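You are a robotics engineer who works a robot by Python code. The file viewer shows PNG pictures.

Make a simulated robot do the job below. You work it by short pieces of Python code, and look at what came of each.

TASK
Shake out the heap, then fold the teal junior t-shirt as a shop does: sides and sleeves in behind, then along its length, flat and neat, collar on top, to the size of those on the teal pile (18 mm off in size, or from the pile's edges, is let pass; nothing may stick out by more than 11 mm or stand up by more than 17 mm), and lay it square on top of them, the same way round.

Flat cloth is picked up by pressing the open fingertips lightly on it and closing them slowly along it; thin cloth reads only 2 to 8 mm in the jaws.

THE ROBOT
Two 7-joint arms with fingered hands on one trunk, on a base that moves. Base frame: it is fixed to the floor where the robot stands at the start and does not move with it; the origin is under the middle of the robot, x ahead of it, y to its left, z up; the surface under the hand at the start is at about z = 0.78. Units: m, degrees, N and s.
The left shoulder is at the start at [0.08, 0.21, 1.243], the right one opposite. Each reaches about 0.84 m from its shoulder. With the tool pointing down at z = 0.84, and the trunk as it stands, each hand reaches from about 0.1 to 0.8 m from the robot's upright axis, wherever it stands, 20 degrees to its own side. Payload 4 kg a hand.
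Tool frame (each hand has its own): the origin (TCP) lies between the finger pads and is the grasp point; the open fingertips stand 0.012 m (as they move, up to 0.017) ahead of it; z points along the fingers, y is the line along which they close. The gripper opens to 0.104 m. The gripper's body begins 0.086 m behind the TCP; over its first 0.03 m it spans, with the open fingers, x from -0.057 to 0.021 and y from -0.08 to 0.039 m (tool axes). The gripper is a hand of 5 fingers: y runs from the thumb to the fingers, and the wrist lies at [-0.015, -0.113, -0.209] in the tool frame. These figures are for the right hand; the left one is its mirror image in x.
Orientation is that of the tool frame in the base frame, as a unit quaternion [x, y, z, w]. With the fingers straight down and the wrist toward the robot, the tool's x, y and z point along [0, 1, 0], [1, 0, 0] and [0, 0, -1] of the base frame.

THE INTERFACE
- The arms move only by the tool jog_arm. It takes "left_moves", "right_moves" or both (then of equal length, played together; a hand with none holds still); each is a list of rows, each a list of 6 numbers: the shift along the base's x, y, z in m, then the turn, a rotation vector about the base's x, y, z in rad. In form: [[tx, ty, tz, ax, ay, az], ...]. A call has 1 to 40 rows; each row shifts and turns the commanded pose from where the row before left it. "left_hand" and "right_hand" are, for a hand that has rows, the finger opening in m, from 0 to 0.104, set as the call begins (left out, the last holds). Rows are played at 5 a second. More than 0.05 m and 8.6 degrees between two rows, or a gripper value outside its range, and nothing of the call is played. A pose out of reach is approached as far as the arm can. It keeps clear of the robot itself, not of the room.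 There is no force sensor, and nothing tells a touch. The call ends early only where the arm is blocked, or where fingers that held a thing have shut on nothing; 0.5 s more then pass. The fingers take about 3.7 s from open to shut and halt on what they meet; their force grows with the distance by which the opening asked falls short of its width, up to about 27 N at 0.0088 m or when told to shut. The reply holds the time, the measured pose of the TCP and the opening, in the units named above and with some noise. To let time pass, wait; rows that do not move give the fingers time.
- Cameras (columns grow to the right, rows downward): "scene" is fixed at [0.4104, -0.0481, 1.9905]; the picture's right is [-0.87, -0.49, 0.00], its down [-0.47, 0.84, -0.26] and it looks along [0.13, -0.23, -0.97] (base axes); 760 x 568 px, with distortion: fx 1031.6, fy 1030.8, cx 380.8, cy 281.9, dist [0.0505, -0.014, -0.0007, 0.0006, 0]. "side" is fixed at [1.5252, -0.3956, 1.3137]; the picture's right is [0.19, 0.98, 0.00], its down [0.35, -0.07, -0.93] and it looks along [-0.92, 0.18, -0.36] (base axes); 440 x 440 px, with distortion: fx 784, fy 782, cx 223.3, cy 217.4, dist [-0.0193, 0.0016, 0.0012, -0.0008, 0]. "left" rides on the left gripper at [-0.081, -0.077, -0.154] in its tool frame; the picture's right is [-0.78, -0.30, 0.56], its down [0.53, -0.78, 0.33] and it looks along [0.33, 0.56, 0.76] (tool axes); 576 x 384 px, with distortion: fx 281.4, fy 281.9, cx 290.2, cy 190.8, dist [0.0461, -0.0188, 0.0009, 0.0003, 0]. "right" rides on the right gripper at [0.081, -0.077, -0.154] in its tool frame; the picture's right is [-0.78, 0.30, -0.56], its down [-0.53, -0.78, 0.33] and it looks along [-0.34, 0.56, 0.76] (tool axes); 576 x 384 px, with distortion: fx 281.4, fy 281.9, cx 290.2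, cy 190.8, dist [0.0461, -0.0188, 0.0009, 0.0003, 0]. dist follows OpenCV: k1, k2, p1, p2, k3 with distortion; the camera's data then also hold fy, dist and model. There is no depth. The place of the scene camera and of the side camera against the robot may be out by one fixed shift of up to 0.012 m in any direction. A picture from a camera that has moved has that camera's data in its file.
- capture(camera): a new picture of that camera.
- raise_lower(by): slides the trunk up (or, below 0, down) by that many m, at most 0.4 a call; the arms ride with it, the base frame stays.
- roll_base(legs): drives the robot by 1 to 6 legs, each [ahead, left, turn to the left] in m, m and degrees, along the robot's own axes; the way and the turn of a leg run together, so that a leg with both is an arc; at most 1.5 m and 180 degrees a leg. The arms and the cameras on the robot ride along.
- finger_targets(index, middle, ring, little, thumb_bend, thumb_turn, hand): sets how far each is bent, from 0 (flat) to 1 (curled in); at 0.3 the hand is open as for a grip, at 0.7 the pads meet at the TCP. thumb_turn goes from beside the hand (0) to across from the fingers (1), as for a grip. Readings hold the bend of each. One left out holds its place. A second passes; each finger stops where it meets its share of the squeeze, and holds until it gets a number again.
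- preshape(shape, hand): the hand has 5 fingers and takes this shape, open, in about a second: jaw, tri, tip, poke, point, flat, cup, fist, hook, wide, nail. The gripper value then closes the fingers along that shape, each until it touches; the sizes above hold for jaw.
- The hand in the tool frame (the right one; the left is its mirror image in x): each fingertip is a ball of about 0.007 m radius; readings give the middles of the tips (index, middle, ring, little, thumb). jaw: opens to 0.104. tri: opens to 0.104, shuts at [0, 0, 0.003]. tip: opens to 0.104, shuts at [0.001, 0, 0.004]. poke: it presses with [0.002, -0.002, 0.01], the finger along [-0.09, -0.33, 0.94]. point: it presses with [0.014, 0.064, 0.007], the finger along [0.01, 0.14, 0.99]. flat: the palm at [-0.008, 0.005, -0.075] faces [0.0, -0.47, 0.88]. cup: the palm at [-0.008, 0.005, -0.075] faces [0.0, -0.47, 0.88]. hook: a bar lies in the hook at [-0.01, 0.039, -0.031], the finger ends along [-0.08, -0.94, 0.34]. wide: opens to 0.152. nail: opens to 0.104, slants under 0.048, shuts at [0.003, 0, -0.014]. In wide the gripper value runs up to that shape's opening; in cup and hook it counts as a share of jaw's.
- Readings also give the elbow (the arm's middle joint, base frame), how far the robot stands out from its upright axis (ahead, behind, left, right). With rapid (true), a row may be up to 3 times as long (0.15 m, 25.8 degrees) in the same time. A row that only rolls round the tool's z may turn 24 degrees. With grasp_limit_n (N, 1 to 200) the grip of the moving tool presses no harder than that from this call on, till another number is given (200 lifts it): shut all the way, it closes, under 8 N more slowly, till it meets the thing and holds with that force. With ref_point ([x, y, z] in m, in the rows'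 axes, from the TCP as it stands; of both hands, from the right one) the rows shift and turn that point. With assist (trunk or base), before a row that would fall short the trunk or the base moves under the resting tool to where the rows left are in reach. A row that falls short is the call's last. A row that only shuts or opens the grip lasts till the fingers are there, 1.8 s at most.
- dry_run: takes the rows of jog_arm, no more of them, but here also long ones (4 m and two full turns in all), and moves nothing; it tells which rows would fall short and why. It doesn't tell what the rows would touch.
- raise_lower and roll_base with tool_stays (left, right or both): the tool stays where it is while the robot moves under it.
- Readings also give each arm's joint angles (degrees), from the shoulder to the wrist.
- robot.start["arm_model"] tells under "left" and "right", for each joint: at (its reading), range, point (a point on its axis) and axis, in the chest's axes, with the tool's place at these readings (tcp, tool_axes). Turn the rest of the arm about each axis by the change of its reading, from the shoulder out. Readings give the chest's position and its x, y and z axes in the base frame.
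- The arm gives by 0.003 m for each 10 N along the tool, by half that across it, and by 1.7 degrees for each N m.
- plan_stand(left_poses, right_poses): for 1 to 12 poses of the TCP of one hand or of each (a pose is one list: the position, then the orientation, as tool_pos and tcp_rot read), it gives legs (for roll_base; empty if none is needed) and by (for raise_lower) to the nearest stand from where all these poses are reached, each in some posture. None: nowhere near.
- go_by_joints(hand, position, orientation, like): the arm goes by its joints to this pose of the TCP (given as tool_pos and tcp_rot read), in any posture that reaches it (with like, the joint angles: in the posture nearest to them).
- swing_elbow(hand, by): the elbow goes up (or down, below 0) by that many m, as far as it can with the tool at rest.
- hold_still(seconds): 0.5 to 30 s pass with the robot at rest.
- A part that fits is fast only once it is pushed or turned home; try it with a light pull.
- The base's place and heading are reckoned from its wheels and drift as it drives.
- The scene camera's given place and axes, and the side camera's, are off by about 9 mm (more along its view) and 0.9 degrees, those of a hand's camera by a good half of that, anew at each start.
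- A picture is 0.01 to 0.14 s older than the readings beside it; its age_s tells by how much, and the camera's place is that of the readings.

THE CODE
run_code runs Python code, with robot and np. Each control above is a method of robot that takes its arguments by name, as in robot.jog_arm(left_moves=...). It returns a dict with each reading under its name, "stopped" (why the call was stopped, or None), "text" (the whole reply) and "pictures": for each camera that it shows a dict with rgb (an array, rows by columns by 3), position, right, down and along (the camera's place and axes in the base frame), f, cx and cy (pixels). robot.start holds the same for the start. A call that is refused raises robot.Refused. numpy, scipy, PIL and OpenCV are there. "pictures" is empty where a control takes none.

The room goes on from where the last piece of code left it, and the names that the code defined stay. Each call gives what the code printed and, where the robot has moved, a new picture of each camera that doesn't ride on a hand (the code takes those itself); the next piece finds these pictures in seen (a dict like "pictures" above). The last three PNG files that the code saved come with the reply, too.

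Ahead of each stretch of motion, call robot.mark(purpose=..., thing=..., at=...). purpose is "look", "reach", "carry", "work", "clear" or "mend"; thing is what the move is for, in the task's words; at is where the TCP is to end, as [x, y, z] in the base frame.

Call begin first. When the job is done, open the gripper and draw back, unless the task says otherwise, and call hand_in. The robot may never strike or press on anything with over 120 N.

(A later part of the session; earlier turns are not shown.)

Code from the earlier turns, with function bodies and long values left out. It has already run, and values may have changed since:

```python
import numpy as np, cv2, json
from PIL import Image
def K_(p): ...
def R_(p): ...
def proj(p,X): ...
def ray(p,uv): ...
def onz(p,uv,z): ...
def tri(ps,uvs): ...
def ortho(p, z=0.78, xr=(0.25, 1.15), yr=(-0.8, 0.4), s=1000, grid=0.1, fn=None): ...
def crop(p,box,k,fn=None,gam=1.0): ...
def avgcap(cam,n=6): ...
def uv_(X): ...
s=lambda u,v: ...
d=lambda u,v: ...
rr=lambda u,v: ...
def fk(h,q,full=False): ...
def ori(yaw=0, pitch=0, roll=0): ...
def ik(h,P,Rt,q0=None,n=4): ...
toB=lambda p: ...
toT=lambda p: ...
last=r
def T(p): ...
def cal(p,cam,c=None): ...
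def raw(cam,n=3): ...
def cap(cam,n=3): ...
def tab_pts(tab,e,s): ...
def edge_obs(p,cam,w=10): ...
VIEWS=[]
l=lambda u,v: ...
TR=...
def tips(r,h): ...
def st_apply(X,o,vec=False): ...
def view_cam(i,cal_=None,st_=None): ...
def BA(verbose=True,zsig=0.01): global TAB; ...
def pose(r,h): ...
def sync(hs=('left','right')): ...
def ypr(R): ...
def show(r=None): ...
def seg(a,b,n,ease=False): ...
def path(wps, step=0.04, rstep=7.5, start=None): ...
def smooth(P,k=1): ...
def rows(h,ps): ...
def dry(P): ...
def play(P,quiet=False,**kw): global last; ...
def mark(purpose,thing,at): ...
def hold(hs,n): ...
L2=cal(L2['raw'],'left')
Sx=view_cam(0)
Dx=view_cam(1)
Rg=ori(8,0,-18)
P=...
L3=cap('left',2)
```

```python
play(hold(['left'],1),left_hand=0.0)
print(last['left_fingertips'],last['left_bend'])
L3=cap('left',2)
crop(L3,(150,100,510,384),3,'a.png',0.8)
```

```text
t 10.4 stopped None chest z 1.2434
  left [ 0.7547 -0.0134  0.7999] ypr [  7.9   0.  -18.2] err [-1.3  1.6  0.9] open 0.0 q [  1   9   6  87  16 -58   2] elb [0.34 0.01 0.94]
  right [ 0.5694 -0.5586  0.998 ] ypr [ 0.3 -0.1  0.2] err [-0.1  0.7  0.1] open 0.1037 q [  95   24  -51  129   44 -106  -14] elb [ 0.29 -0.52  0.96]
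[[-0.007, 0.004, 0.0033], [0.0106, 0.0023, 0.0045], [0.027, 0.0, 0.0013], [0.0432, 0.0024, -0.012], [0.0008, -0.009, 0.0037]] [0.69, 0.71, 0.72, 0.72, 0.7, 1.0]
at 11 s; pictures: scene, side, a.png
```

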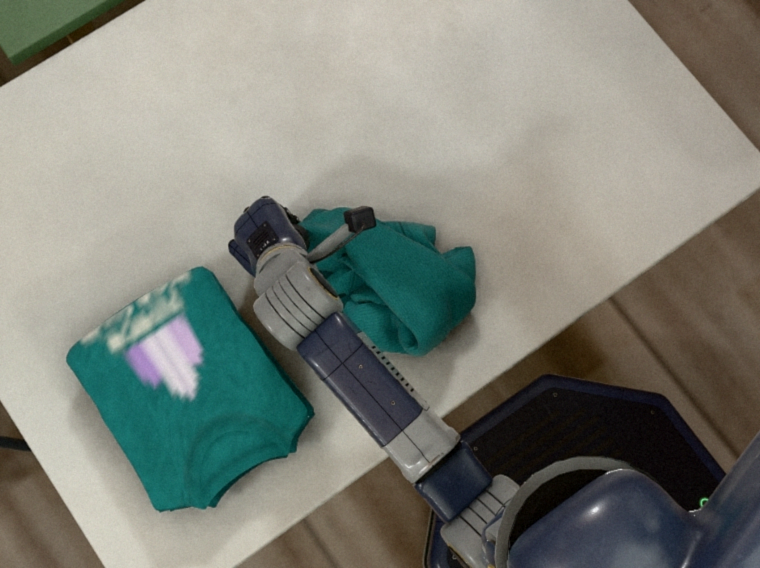

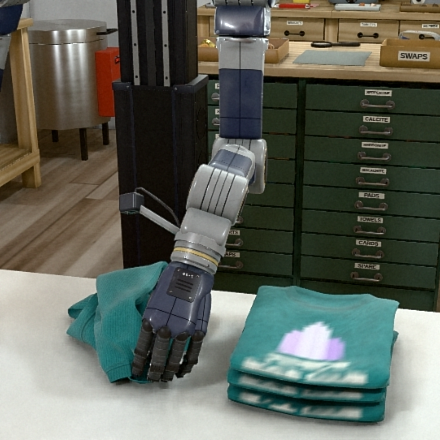

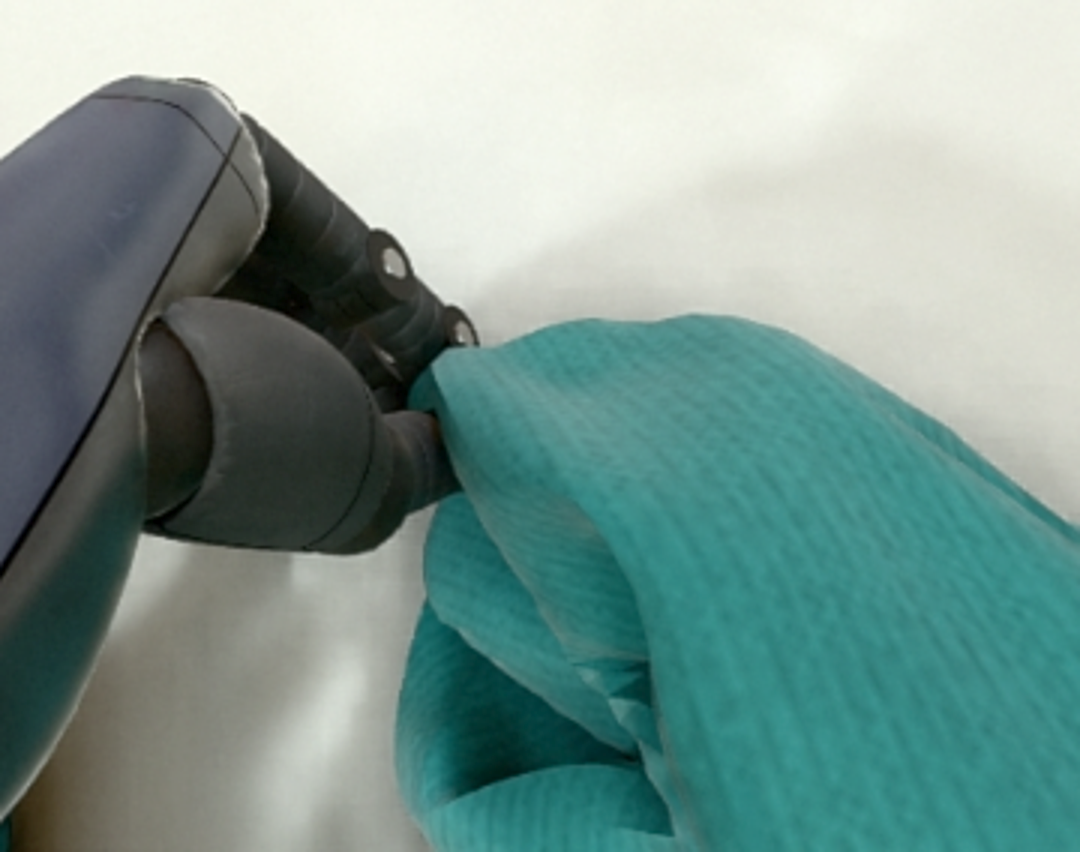

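```python
mark('work','shake out the teal t-shirt',[0.72,-0.18,1.48])
P=smooth(path({'left':[([0.745,-0.025,0.87],ori(5,5,-15)),([0.71,-0.12,1.12],ori(-10,30,-10))]},step=[0.02,0.035]))
play(P)
L3=cap('left',2)
crop(L3,(0,0,576,384),2,'a.png',0.8)
```

```text
t 14.0 stopped None chest z 1.2434
  left [ 0.7094 -0.1185  1.1202] ypr [-10.2  30.   -9.9] err [-0.6  1.5  0.2] open 0.0 q [-11  24  -5 131   0 -87  13] elb [ 0.41 -0.01  0.96]
  right [ 0.5695 -0.5588  0.9979] ypr [ 0.3 -0.1  0.2] err [-0.   0.5  0. ] open 0.1037 q [  95   24  -51  129   44 -106  -14] elb [ 0.29 -0.52  0.96]
at 15 s; pictures: scene, side, a.png
```

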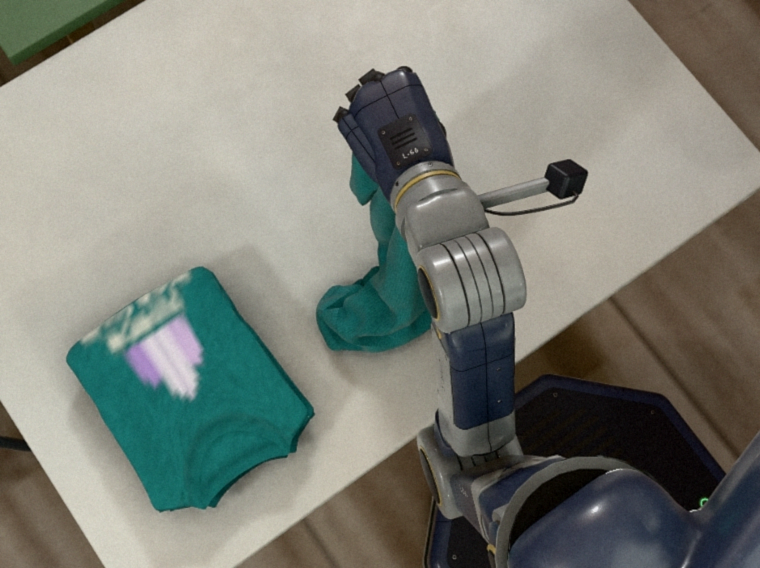

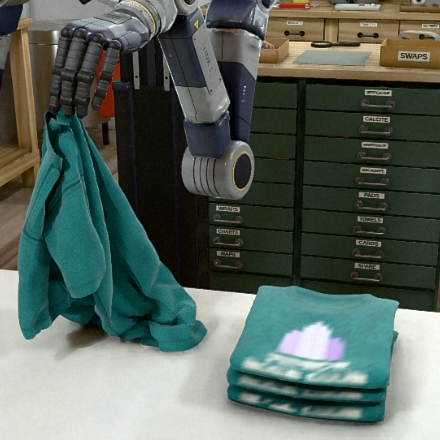

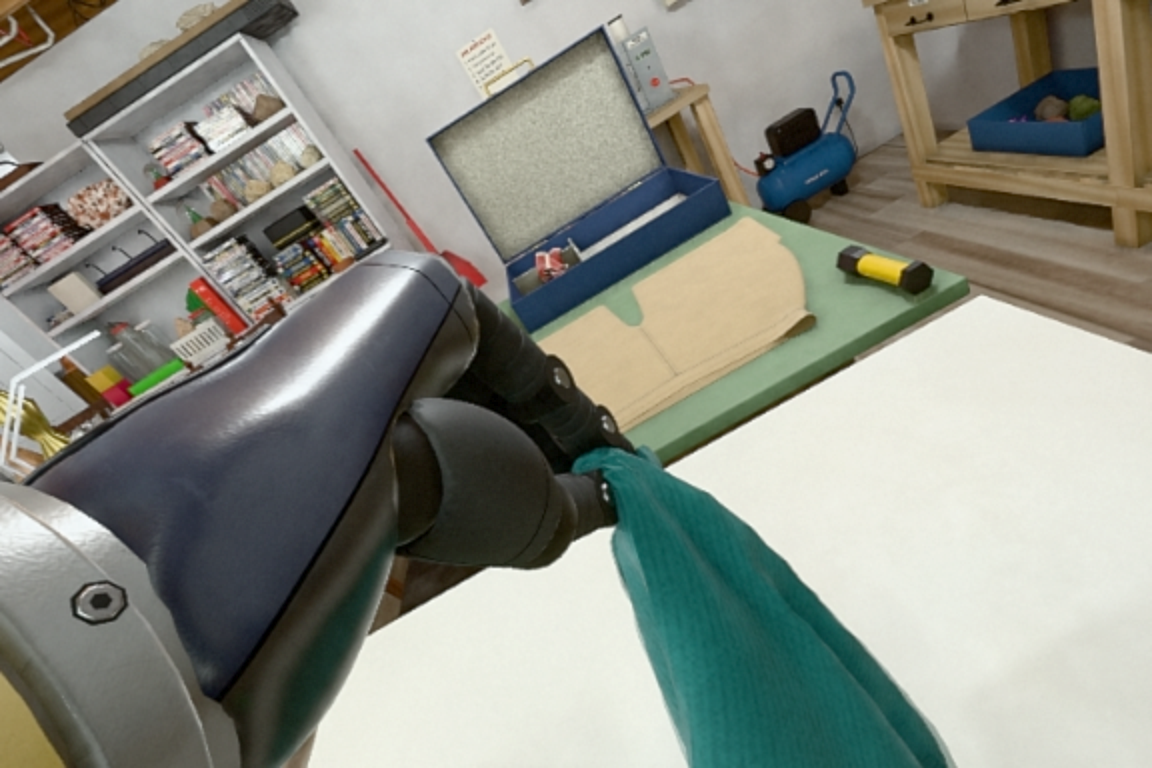

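```python
Dp=cap('side',6)
crop(Dp,(0,80,230,370),4,'a.png',0.7)
crop(cap('scene',4),(300,120,480,370),4,'b.png',0.6)
```

```text
at 16 s; pictures: a.png, b.png
```

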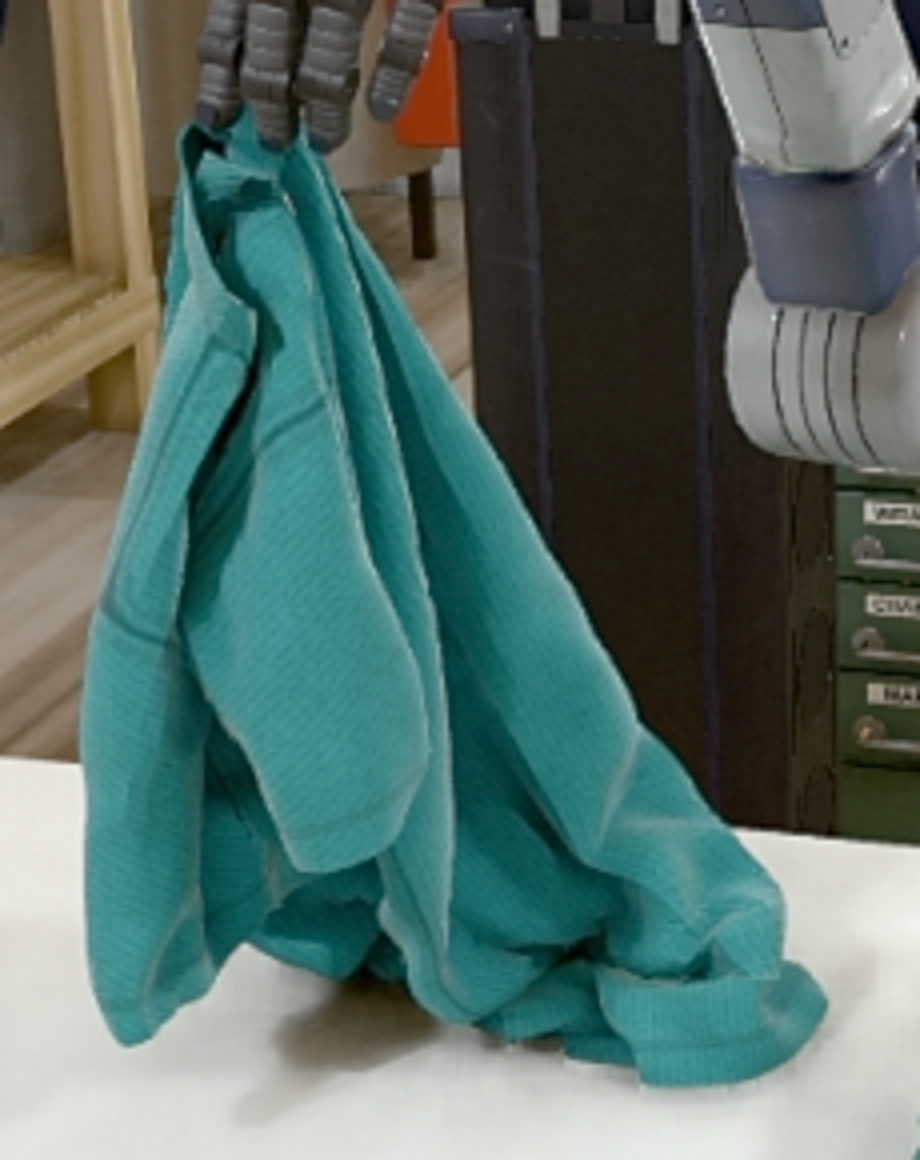

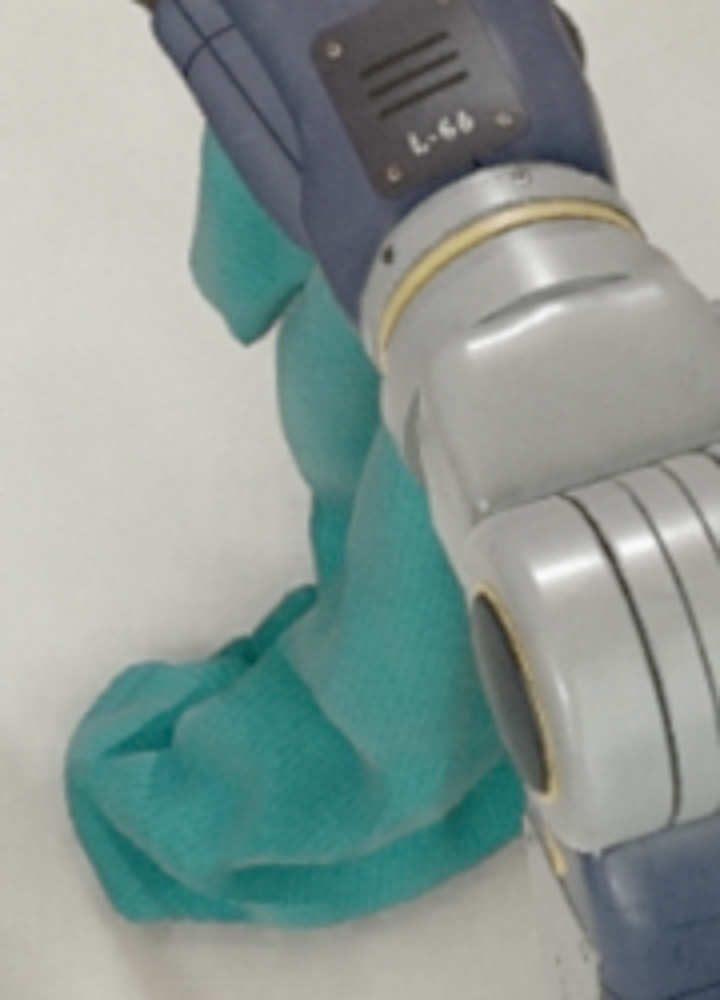

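```python
P=path({'left':[([0.74,-0.09,1.40],ori(-15,65,-10))],'right':[([0.66,-0.40,1.15],ori(-10,0,80))]},step=0.03,rstep=6)
r=dry(P)
```

```text
every row is in reach
left fingertips at the last pose, as now bent (base frame): [[0.632, -0.402, 1.403], [0.644, -0.386, 1.398], [0.65, -0.373, 1.395], [0.652, -0.353, 1.4], [0.632, -0.394, 1.392]]
right fingertips at the last pose, as now bent (base frame): [[0.479, -0.67, 1.157], [0.479, -0.672, 1.14], [0.475, -0.678, 1.124], [0.461, -0.694, 1.112], [0.382, -0.604, 1.151]]
at 16 s; pictures: scene, side
```

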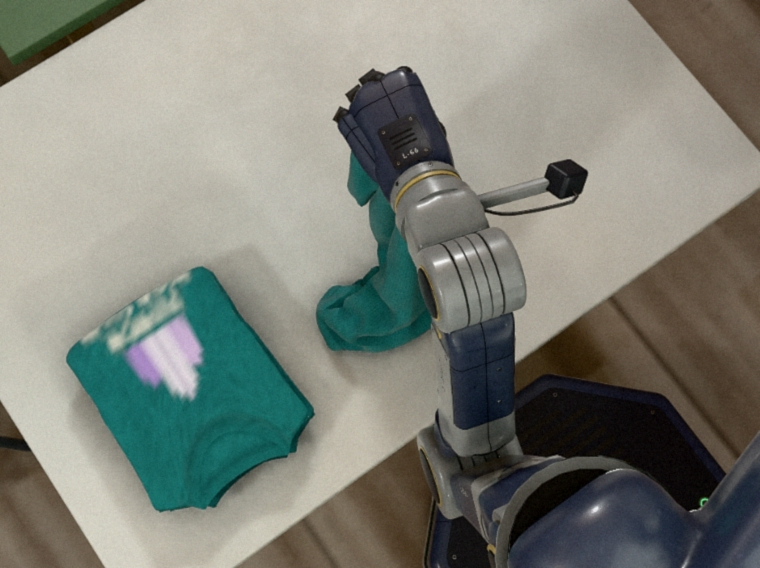

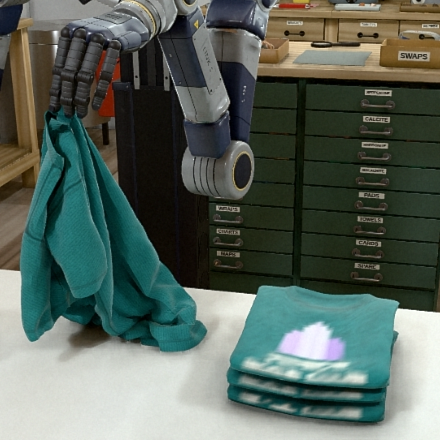

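```python
play(P,right_hand=0.07)
def look(n=2,cams=('left','right'),k=2,gam=0.75):
    out={}
    for c,fn in zip(cams,'abc'):
        out[c]=cap(c,n);h,w=out[c]['rgb'].shape[:2]
        crop(out[c],(0,0,w,h),k,fn+'.png',gam)
    return out
C=look(3,('left','right','side'))
```

```text
t 19.7 stopped None chest z 1.2438
  left [ 0.7392 -0.0891  1.3996] ypr [-15.4  65.3  -9.8] err [-0.8  0.9 -0.4] open 0.0 q [ -8  62   0 124   6 -84  11] elb [ 0.56 -0.02  1.09]
  right [ 0.6597 -0.3987  1.1513] ypr [-10.9  -0.9  80. ] err [-0.3  1.3  1.3] open 0.0724 q [ 71  18 -33 119  85 -83  40] elb [ 0.33 -0.49  0.95]
at 20 s; pictures: scene, side, a.png, b.png, c.png
```

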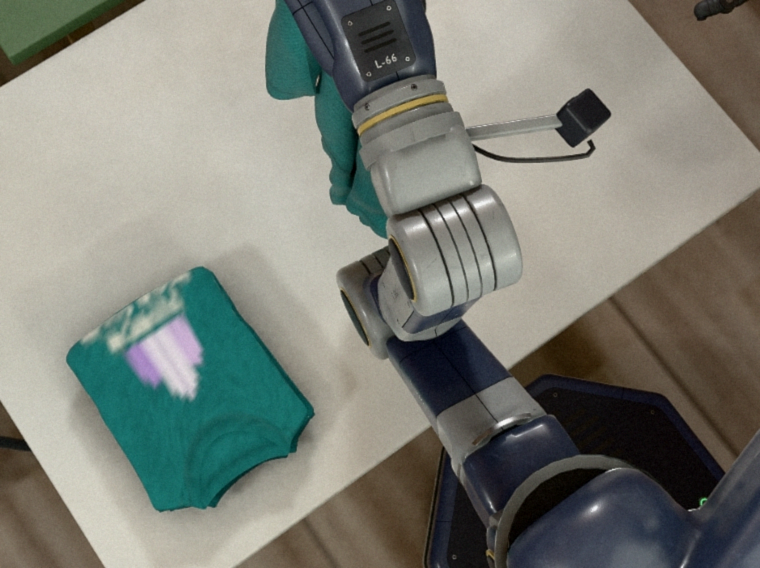

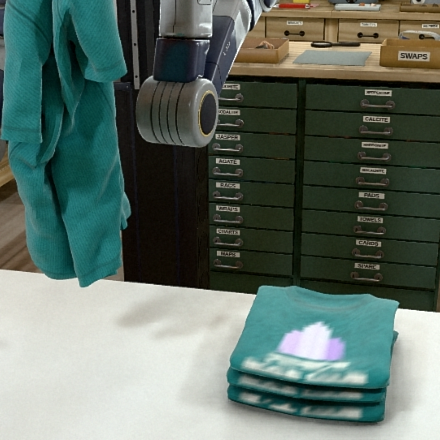

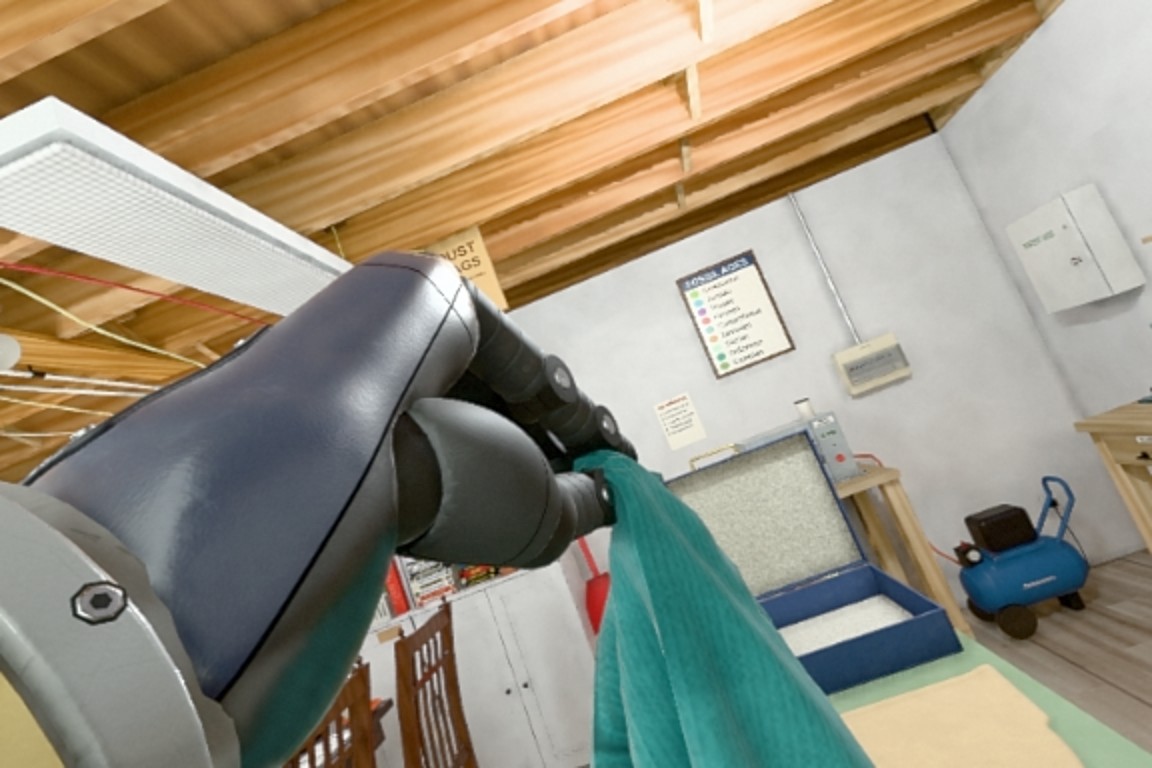

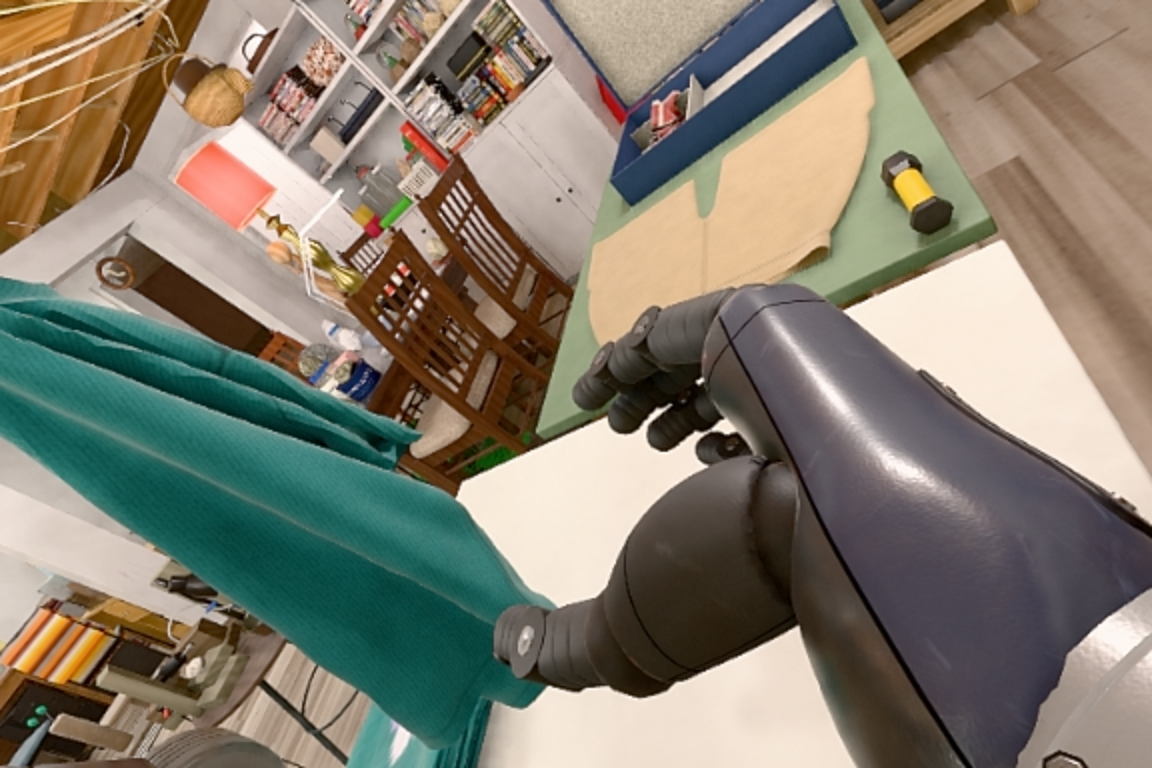

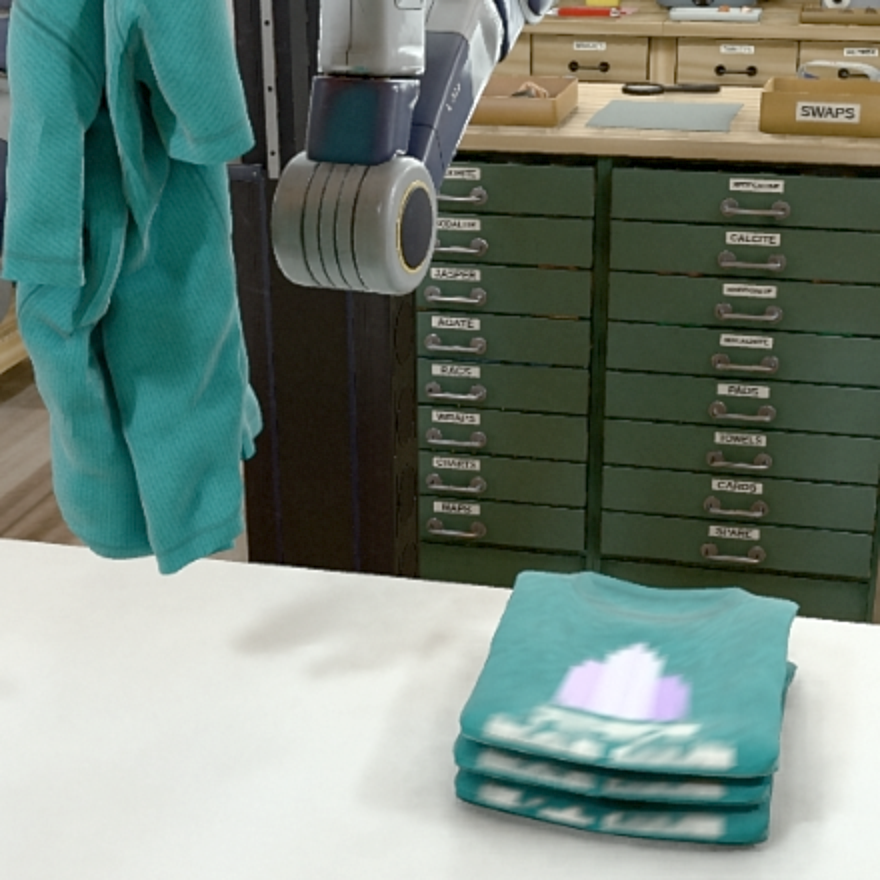

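```python
def vview(p,target,f=900,W=900,H=1000,fn=None,gam=0.75):
    a=np.array(target,float)-p['position'];a/=np.linalg.norm(a)
    r=np.cross(a,[0,0,1.]);r/=np.linalg.norm(r);d_=np.cross(a,r)
    uu,vv=np.meshgrid(np.arange(W)-W/2,np.arange(H)-H/2)
    X=p['position']+a+(uu.ravel()[:,None]*r+vv.ravel()[:,None]*d_)/f
    uv=proj(p,X).astype(np.float32)
    im=cv2.remap(p['rgb'],uv[:,0].reshape(H,W),uv[:,1].reshape(H,W),cv2.INTER_CUBIC)
    im=(255*(im/255.)**gam).astype(np.uint8)
    if fn:Image.fromarray(im).save(fn)
    return dict(position=p['position'],right=r,down=d_,along=a,f=f,fy=f,cx=W/2,cy=H/2,dist=np.zeros(5),rgb=im)
def enh(a,cl=3.0):
    lab=cv2.cvtColor(a,cv2.COLOR_RGB2LAB);lab[...,0]=cv2.createCLAHE(cl,(4,4)).apply(lab[...,0]);return cv2.cvtColor(lab,cv2.COLOR_LAB2RGB)
C={c:cap(c,4) for c in ('right','side','scene')}
v=vview(C['right'],[0.75,-0.11,1.2],f=1400,gam=0.65);Image.fromarray(enh(v['rgb'],2)).save('a.png')
Image.fromarray(enh(crop(C['side'],(0,0,160,300),3.6,gam=0.7),2)).save('b.png')
Image.fromarray(enh(crop(Dp,(0,90,130,350),4.5,gam=0.7),3)).save('c.png')
```

```text
at 20 s; pictures: a.png, b.png, c.png
```

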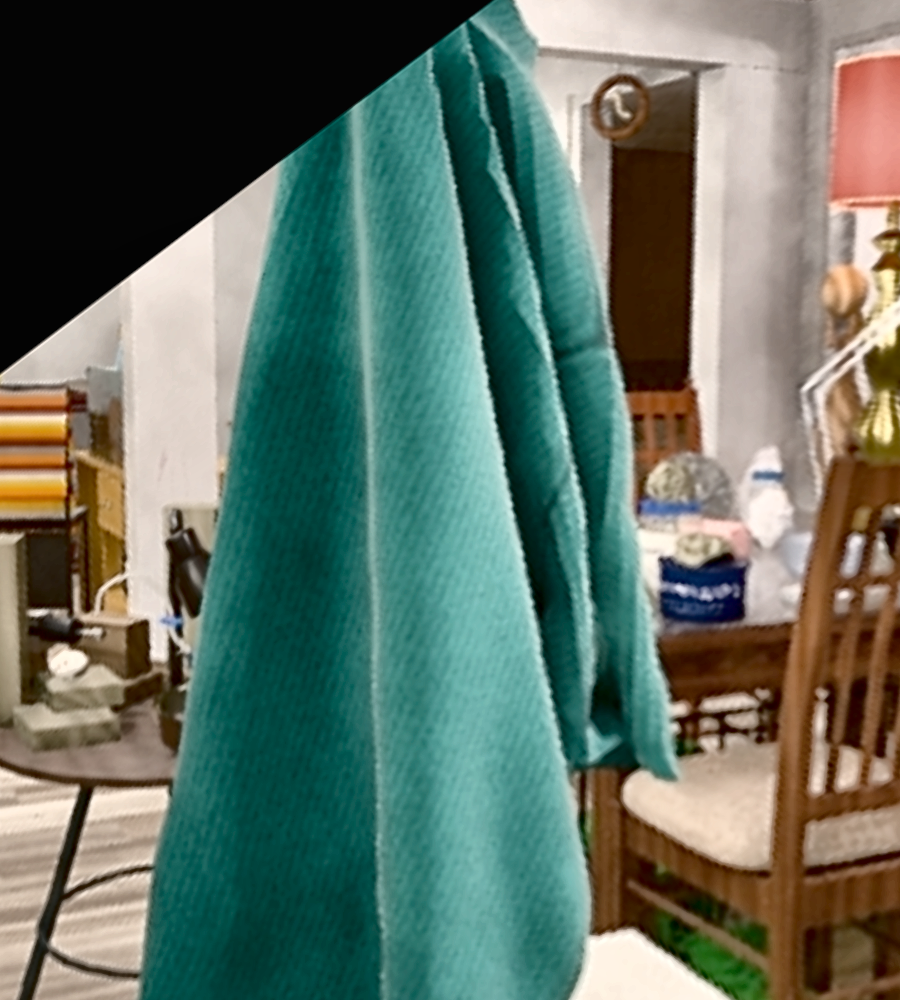

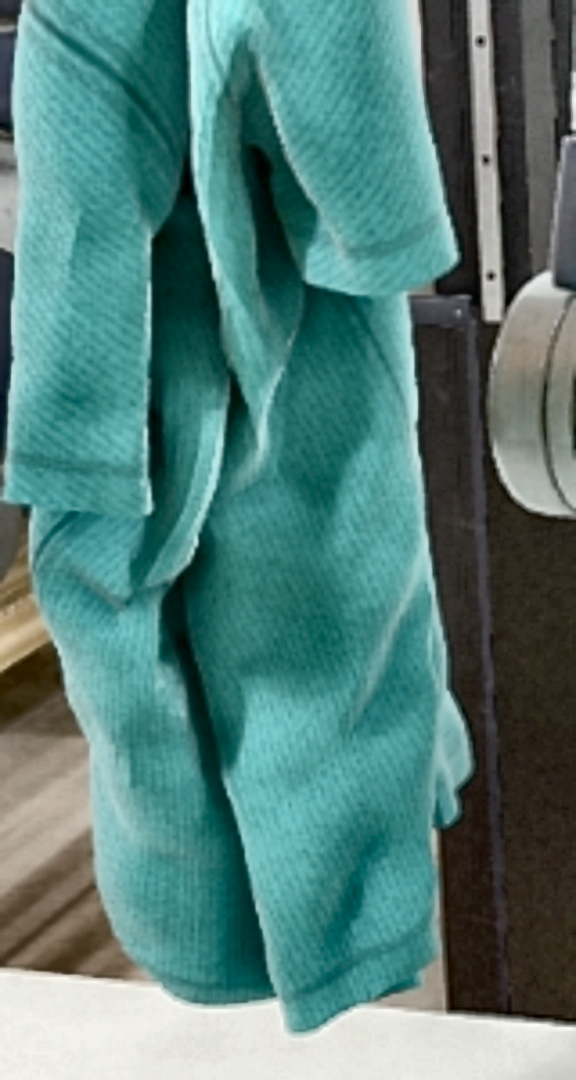

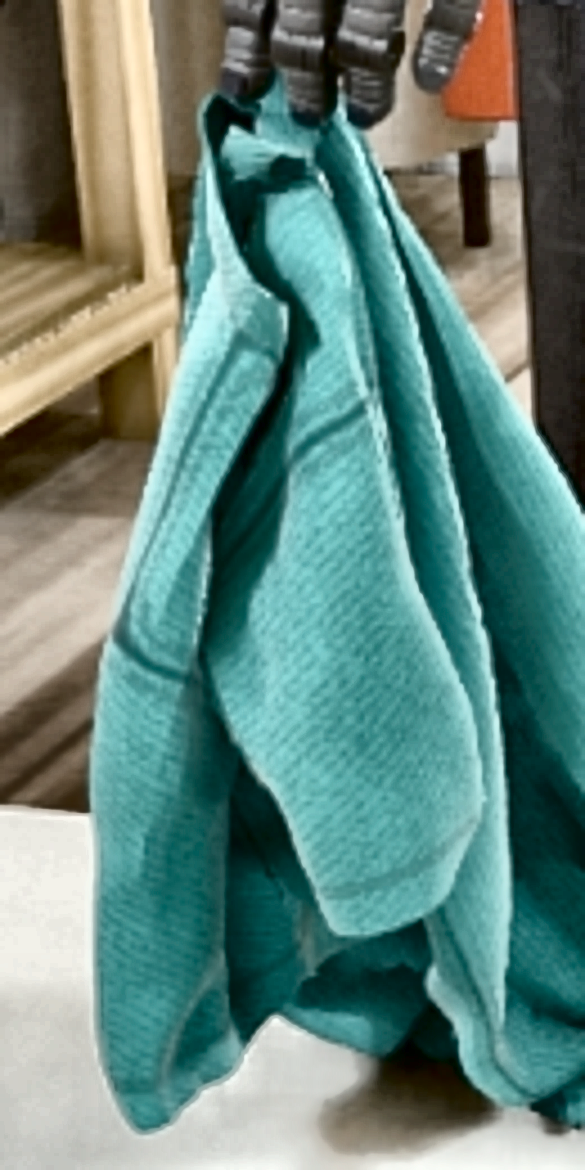

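```python
sd=lambda u,v:(u/3.6-.36,v/3.6-.36)
print(tri([v,C['side']],[(607,345),sd(25,8)]))
print(tri([v,C['side']],[(678,778),sd(4,500)]))
print(tri([v,C['side']],[(678,778),sd(150,514)]))
print(tri([v,C['side']],[(588,765),sd(4,500)]))
print(tri([v,C['side']],[(553,356),sd(25,8)]))
print(tri([v,C['side']],[(607,345),sd(100,75)]))
crop(C['scene'],(250,0,400,240),4,'a.png',0.6)
```

```text
(array([ 0.79414786, -0.13391282,  1.24943954]), [0.0007380785227787283, 0.0007380785227787793])
(array([ 0.81813222, -0.14359331,  1.10716418]), [0.00042382082767410546, 0.0004238208276740408])
(array([ 0.83665635, -0.09758959,  1.1006826 ]), [0.013125042671446319, 0.013125042671446487])
(array([ 0.78993717, -0.15013263,  1.10835623]), [0.012301852648414234, 0.012301852648414473])
(array([ 0.76645453, -0.14935289,  1.24654181]), [0.0007822149282820064, 0.0007822149282814888])
(array([ 0.81753558, -0.09772754,  1.24140139]), [0.008279942880124755, 0.008279942880124505])
at 20 s; pictures: a.png
```

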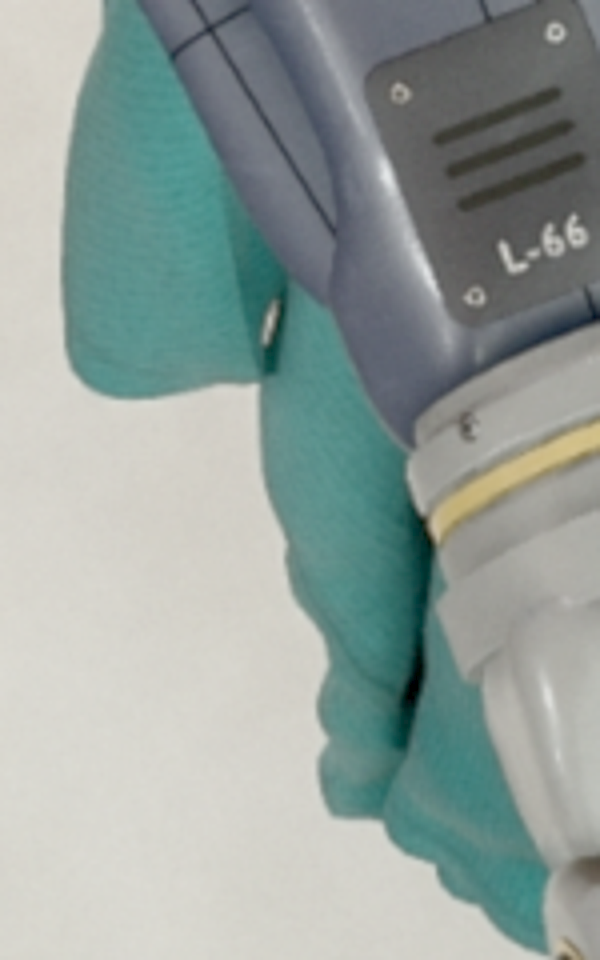

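```python
mark('reach','right shoulder of the teal t-shirt',[0.755,-0.105,1.18])
P=path({'left':[([0.73,-0.05,1.33],ori(-52,60,-10))],'right':[([0.745,-0.205,1.18],ori(0,0,80))]},step=0.02,rstep=4)
play(P,right_hand=0.06)
C={c:cap(c,3) for c in ('right','side','scene')}
v=vview(C['right'],[0.745,-0.11,1.18],f=1000,gam=0.65,fn='a.png')
Image.fromarray(enh(crop(C['side'],(0,0,200,340),3.2,gam=0.7),2)).save('b.png')
```

```text
t 23.1 stopped None chest z 1.2431
  left [ 0.7289 -0.0496  1.3305] ypr [-51.9  59.8 -10.1] err [-1.1  0.4  0.5] open 0.0 q [  8  56  21 107  69 -93 -14] elb [0.55 0.04 1.06]
  right [ 0.7452 -0.2037  1.1807] ypr [-1.1 -1.2 80. ] err [0.2 1.3 0.7] open 0.0612 q [ 37  37 -45 108  66 -54  60] elb [ 0.44 -0.52  1.  ]
at 24 s; pictures: scene, side, a.png, b.png
```

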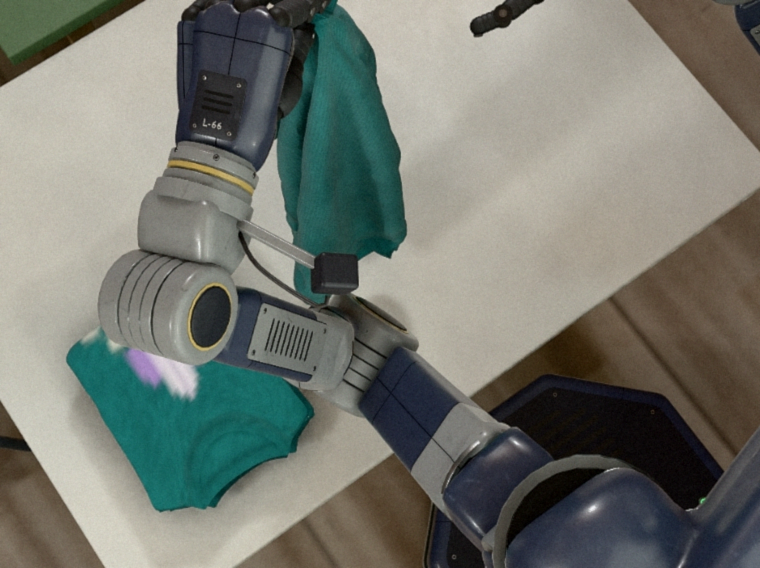

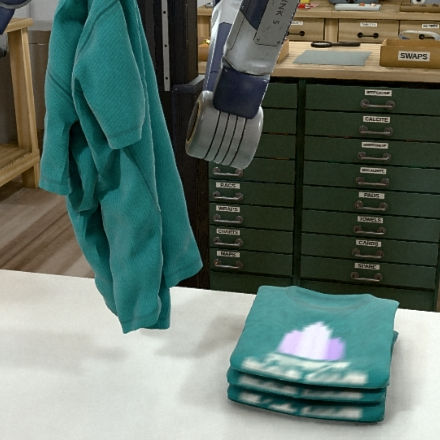

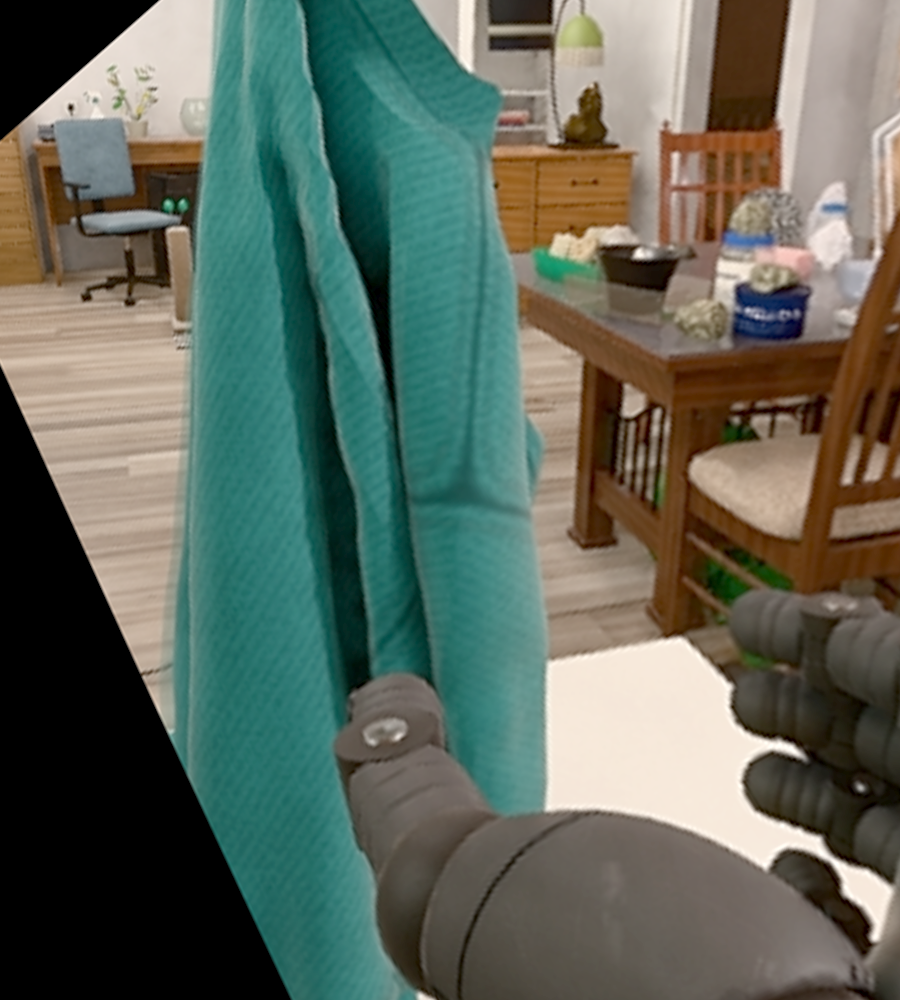

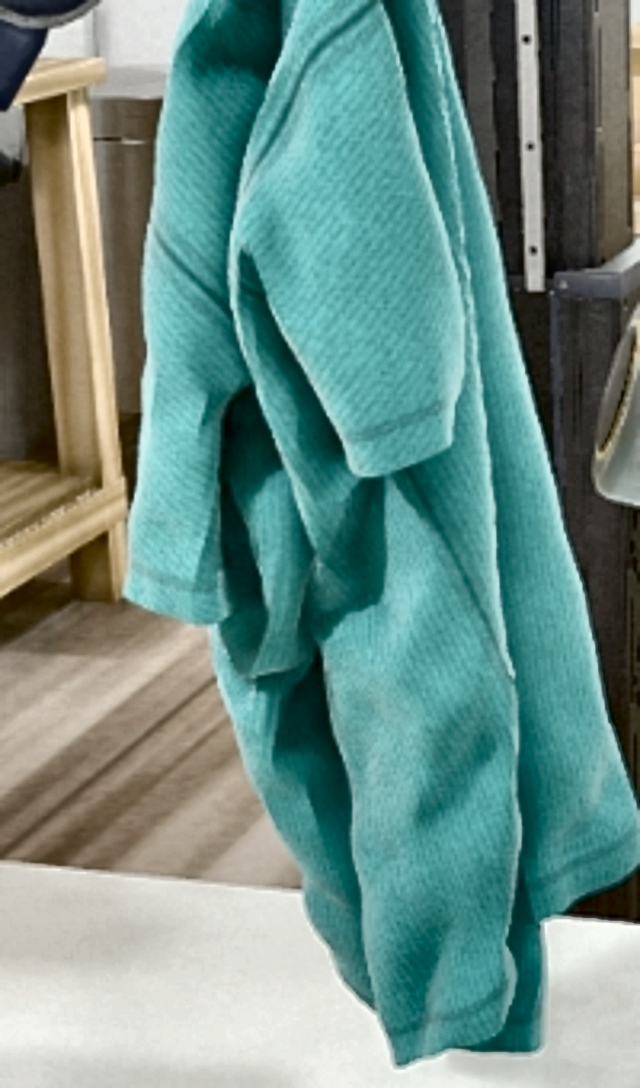

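```python
sd=lambda u,v,k=3.2:(u/k-.35,v/k-.35)
print(tri([v,C['side']],[(470,497),sd(152,222)]))
print(tri([v,C['side']],[(530,513),sd(175,255)]))
print(tri([v,C['side']],[(410,500),sd(155,225)]))
print(v['position'])
print(proj(v,tips(last,'right')))
```

```text
(array([ 0.75280261, -0.11166856,  1.17595164]), [0.00497026213084831, 0.004970262130848526])
(array([ 0.77398476, -0.09621647,  1.16554937]), [0.0008481312494611097, 0.0008481312494608516])
(array([ 0.73700409, -0.11616725,  1.17529911]), [0.00885995001126616, 0.008859950011266063])
[ 0.67440521 -0.34173336  1.28697917]
[[764.43269426 629.11006051]
 [763.51264172 704.32073702]
 [775.96579257 787.32757736]
 [798.68954641 889.65633129]
 [397.15116708 723.24461712]]
at 24 s; pictures: none, as the robot has not moved
```

```python
Rg=ori(-6,0,80)
P=path({'right':[([0.752,-0.14,1.179],Rg),([0.758,-0.098,1.177],Rg)]},step=[0.017,0.011])
play(P,right_hand=0.042)
C={c:cap(c,2) for c in ('right','side')}
v=vview(C['right'],[0.757,-0.10,1.18],f=900,gam=0.65,fn='a.png')
crop(C['side'],(0,0,160,200),4,'b.png',gam=0.7)
```

```text
t 26.1 stopped None chest z 1.2436
  left [ 0.729  -0.049   1.3303] ypr [-51.9  59.8 -10.1] err [-1.   1.   0.3] open 0.0 q [  8  56  21 107  69 -93 -14] elb [0.55 0.04 1.06]
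  right [ 0.758  -0.096   1.1782] ypr [-7.4 -1.6 79.8] err [-0.   2.   1.2] open 0.0418 q [ 15  39 -46 106  33 -47  86] elb [ 0.48 -0.47  1.  ]
at 27 s; pictures: scene, side, a.png, b.png
```

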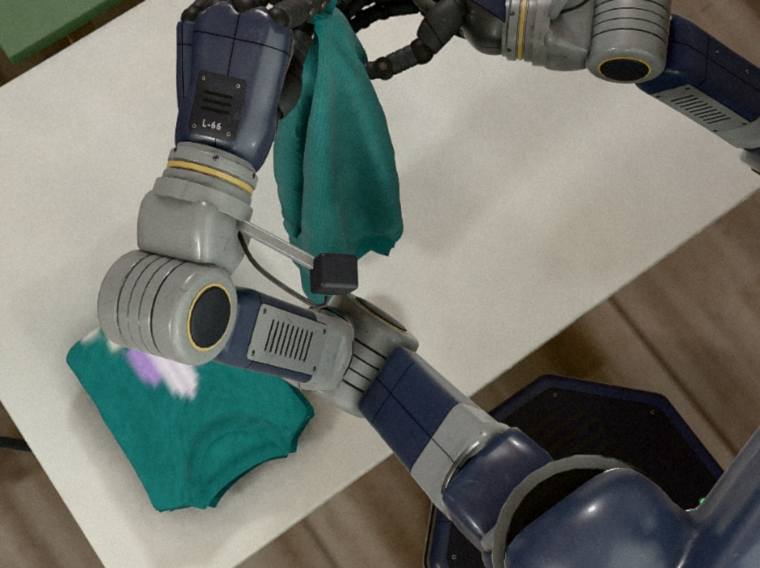

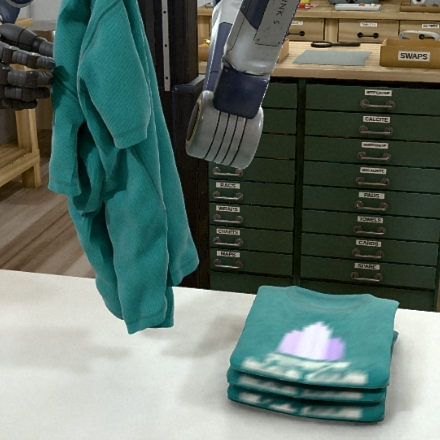

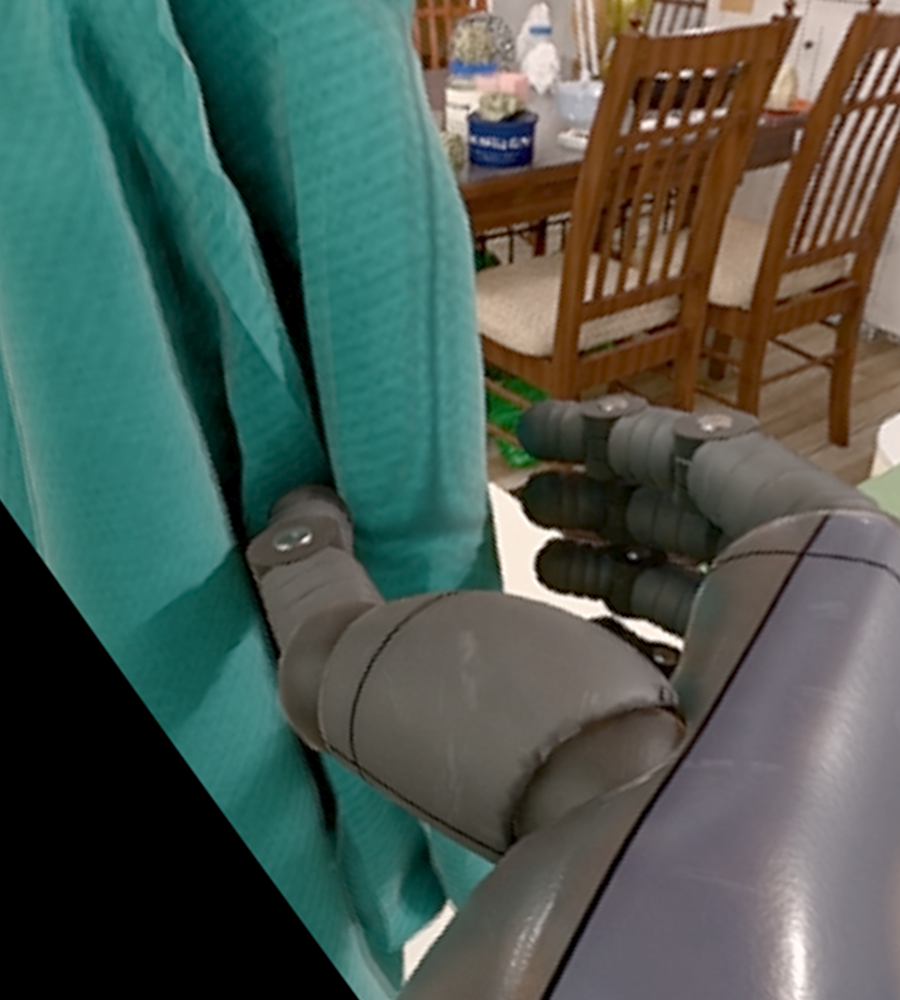

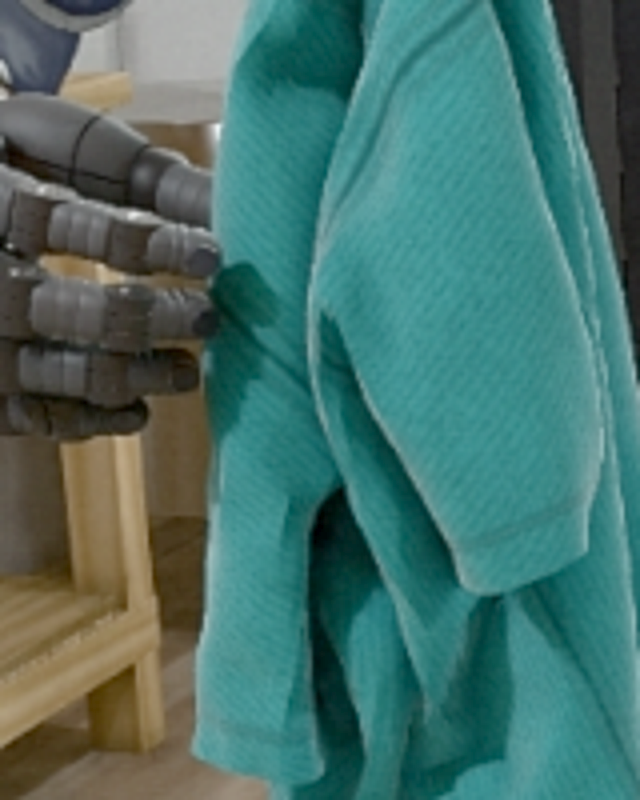

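```python
P=path({'right':[([0.761,-0.085,1.175],None)]},step=0.005)
P['right']+=[P['right'][-1]]*6
play(P,right_hand=0.0)
C={c:cap(c,2) for c in ('right','side')}
v=vview(C['right'],[0.757,-0.09,1.18],f=900,gam=0.65,fn='a.png')
crop(C['side'],(0,0,160,200),4,'b.png',gam=0.7);print(last['right_fingertips'],last['right_bend'])
```

```text
t 29.6 stopped None chest z 1.2436
  left [ 0.7291 -0.0489  1.3303] ypr [-51.9  59.8 -10.1] err [-0.9  1.1  0.3] open 0.0 q [  8  56  21 107  69 -93 -14] elb [0.55 0.04 1.06]
  right [ 0.761  -0.0833  1.1758] ypr [-7.2 -1.3 79.9] err [0.  1.7 0.8] open 0.0 q [ 13  39 -46 104  31 -46  88] elb [ 0.49 -0.46  1.  ]
[[0.0053, 0.0027, 0.0035], [-0.0113, 0.0023, 0.005], [-0.0272, -0.0001, 0.001], [-0.0418, 0.0009, -0.0121], [-0.0009, -0.0087, 0.004]] [0.69, 0.71, 0.72, 0.72, 0.7, 1.0]
at 31 s; pictures: scene, side, a.png, b.png
```

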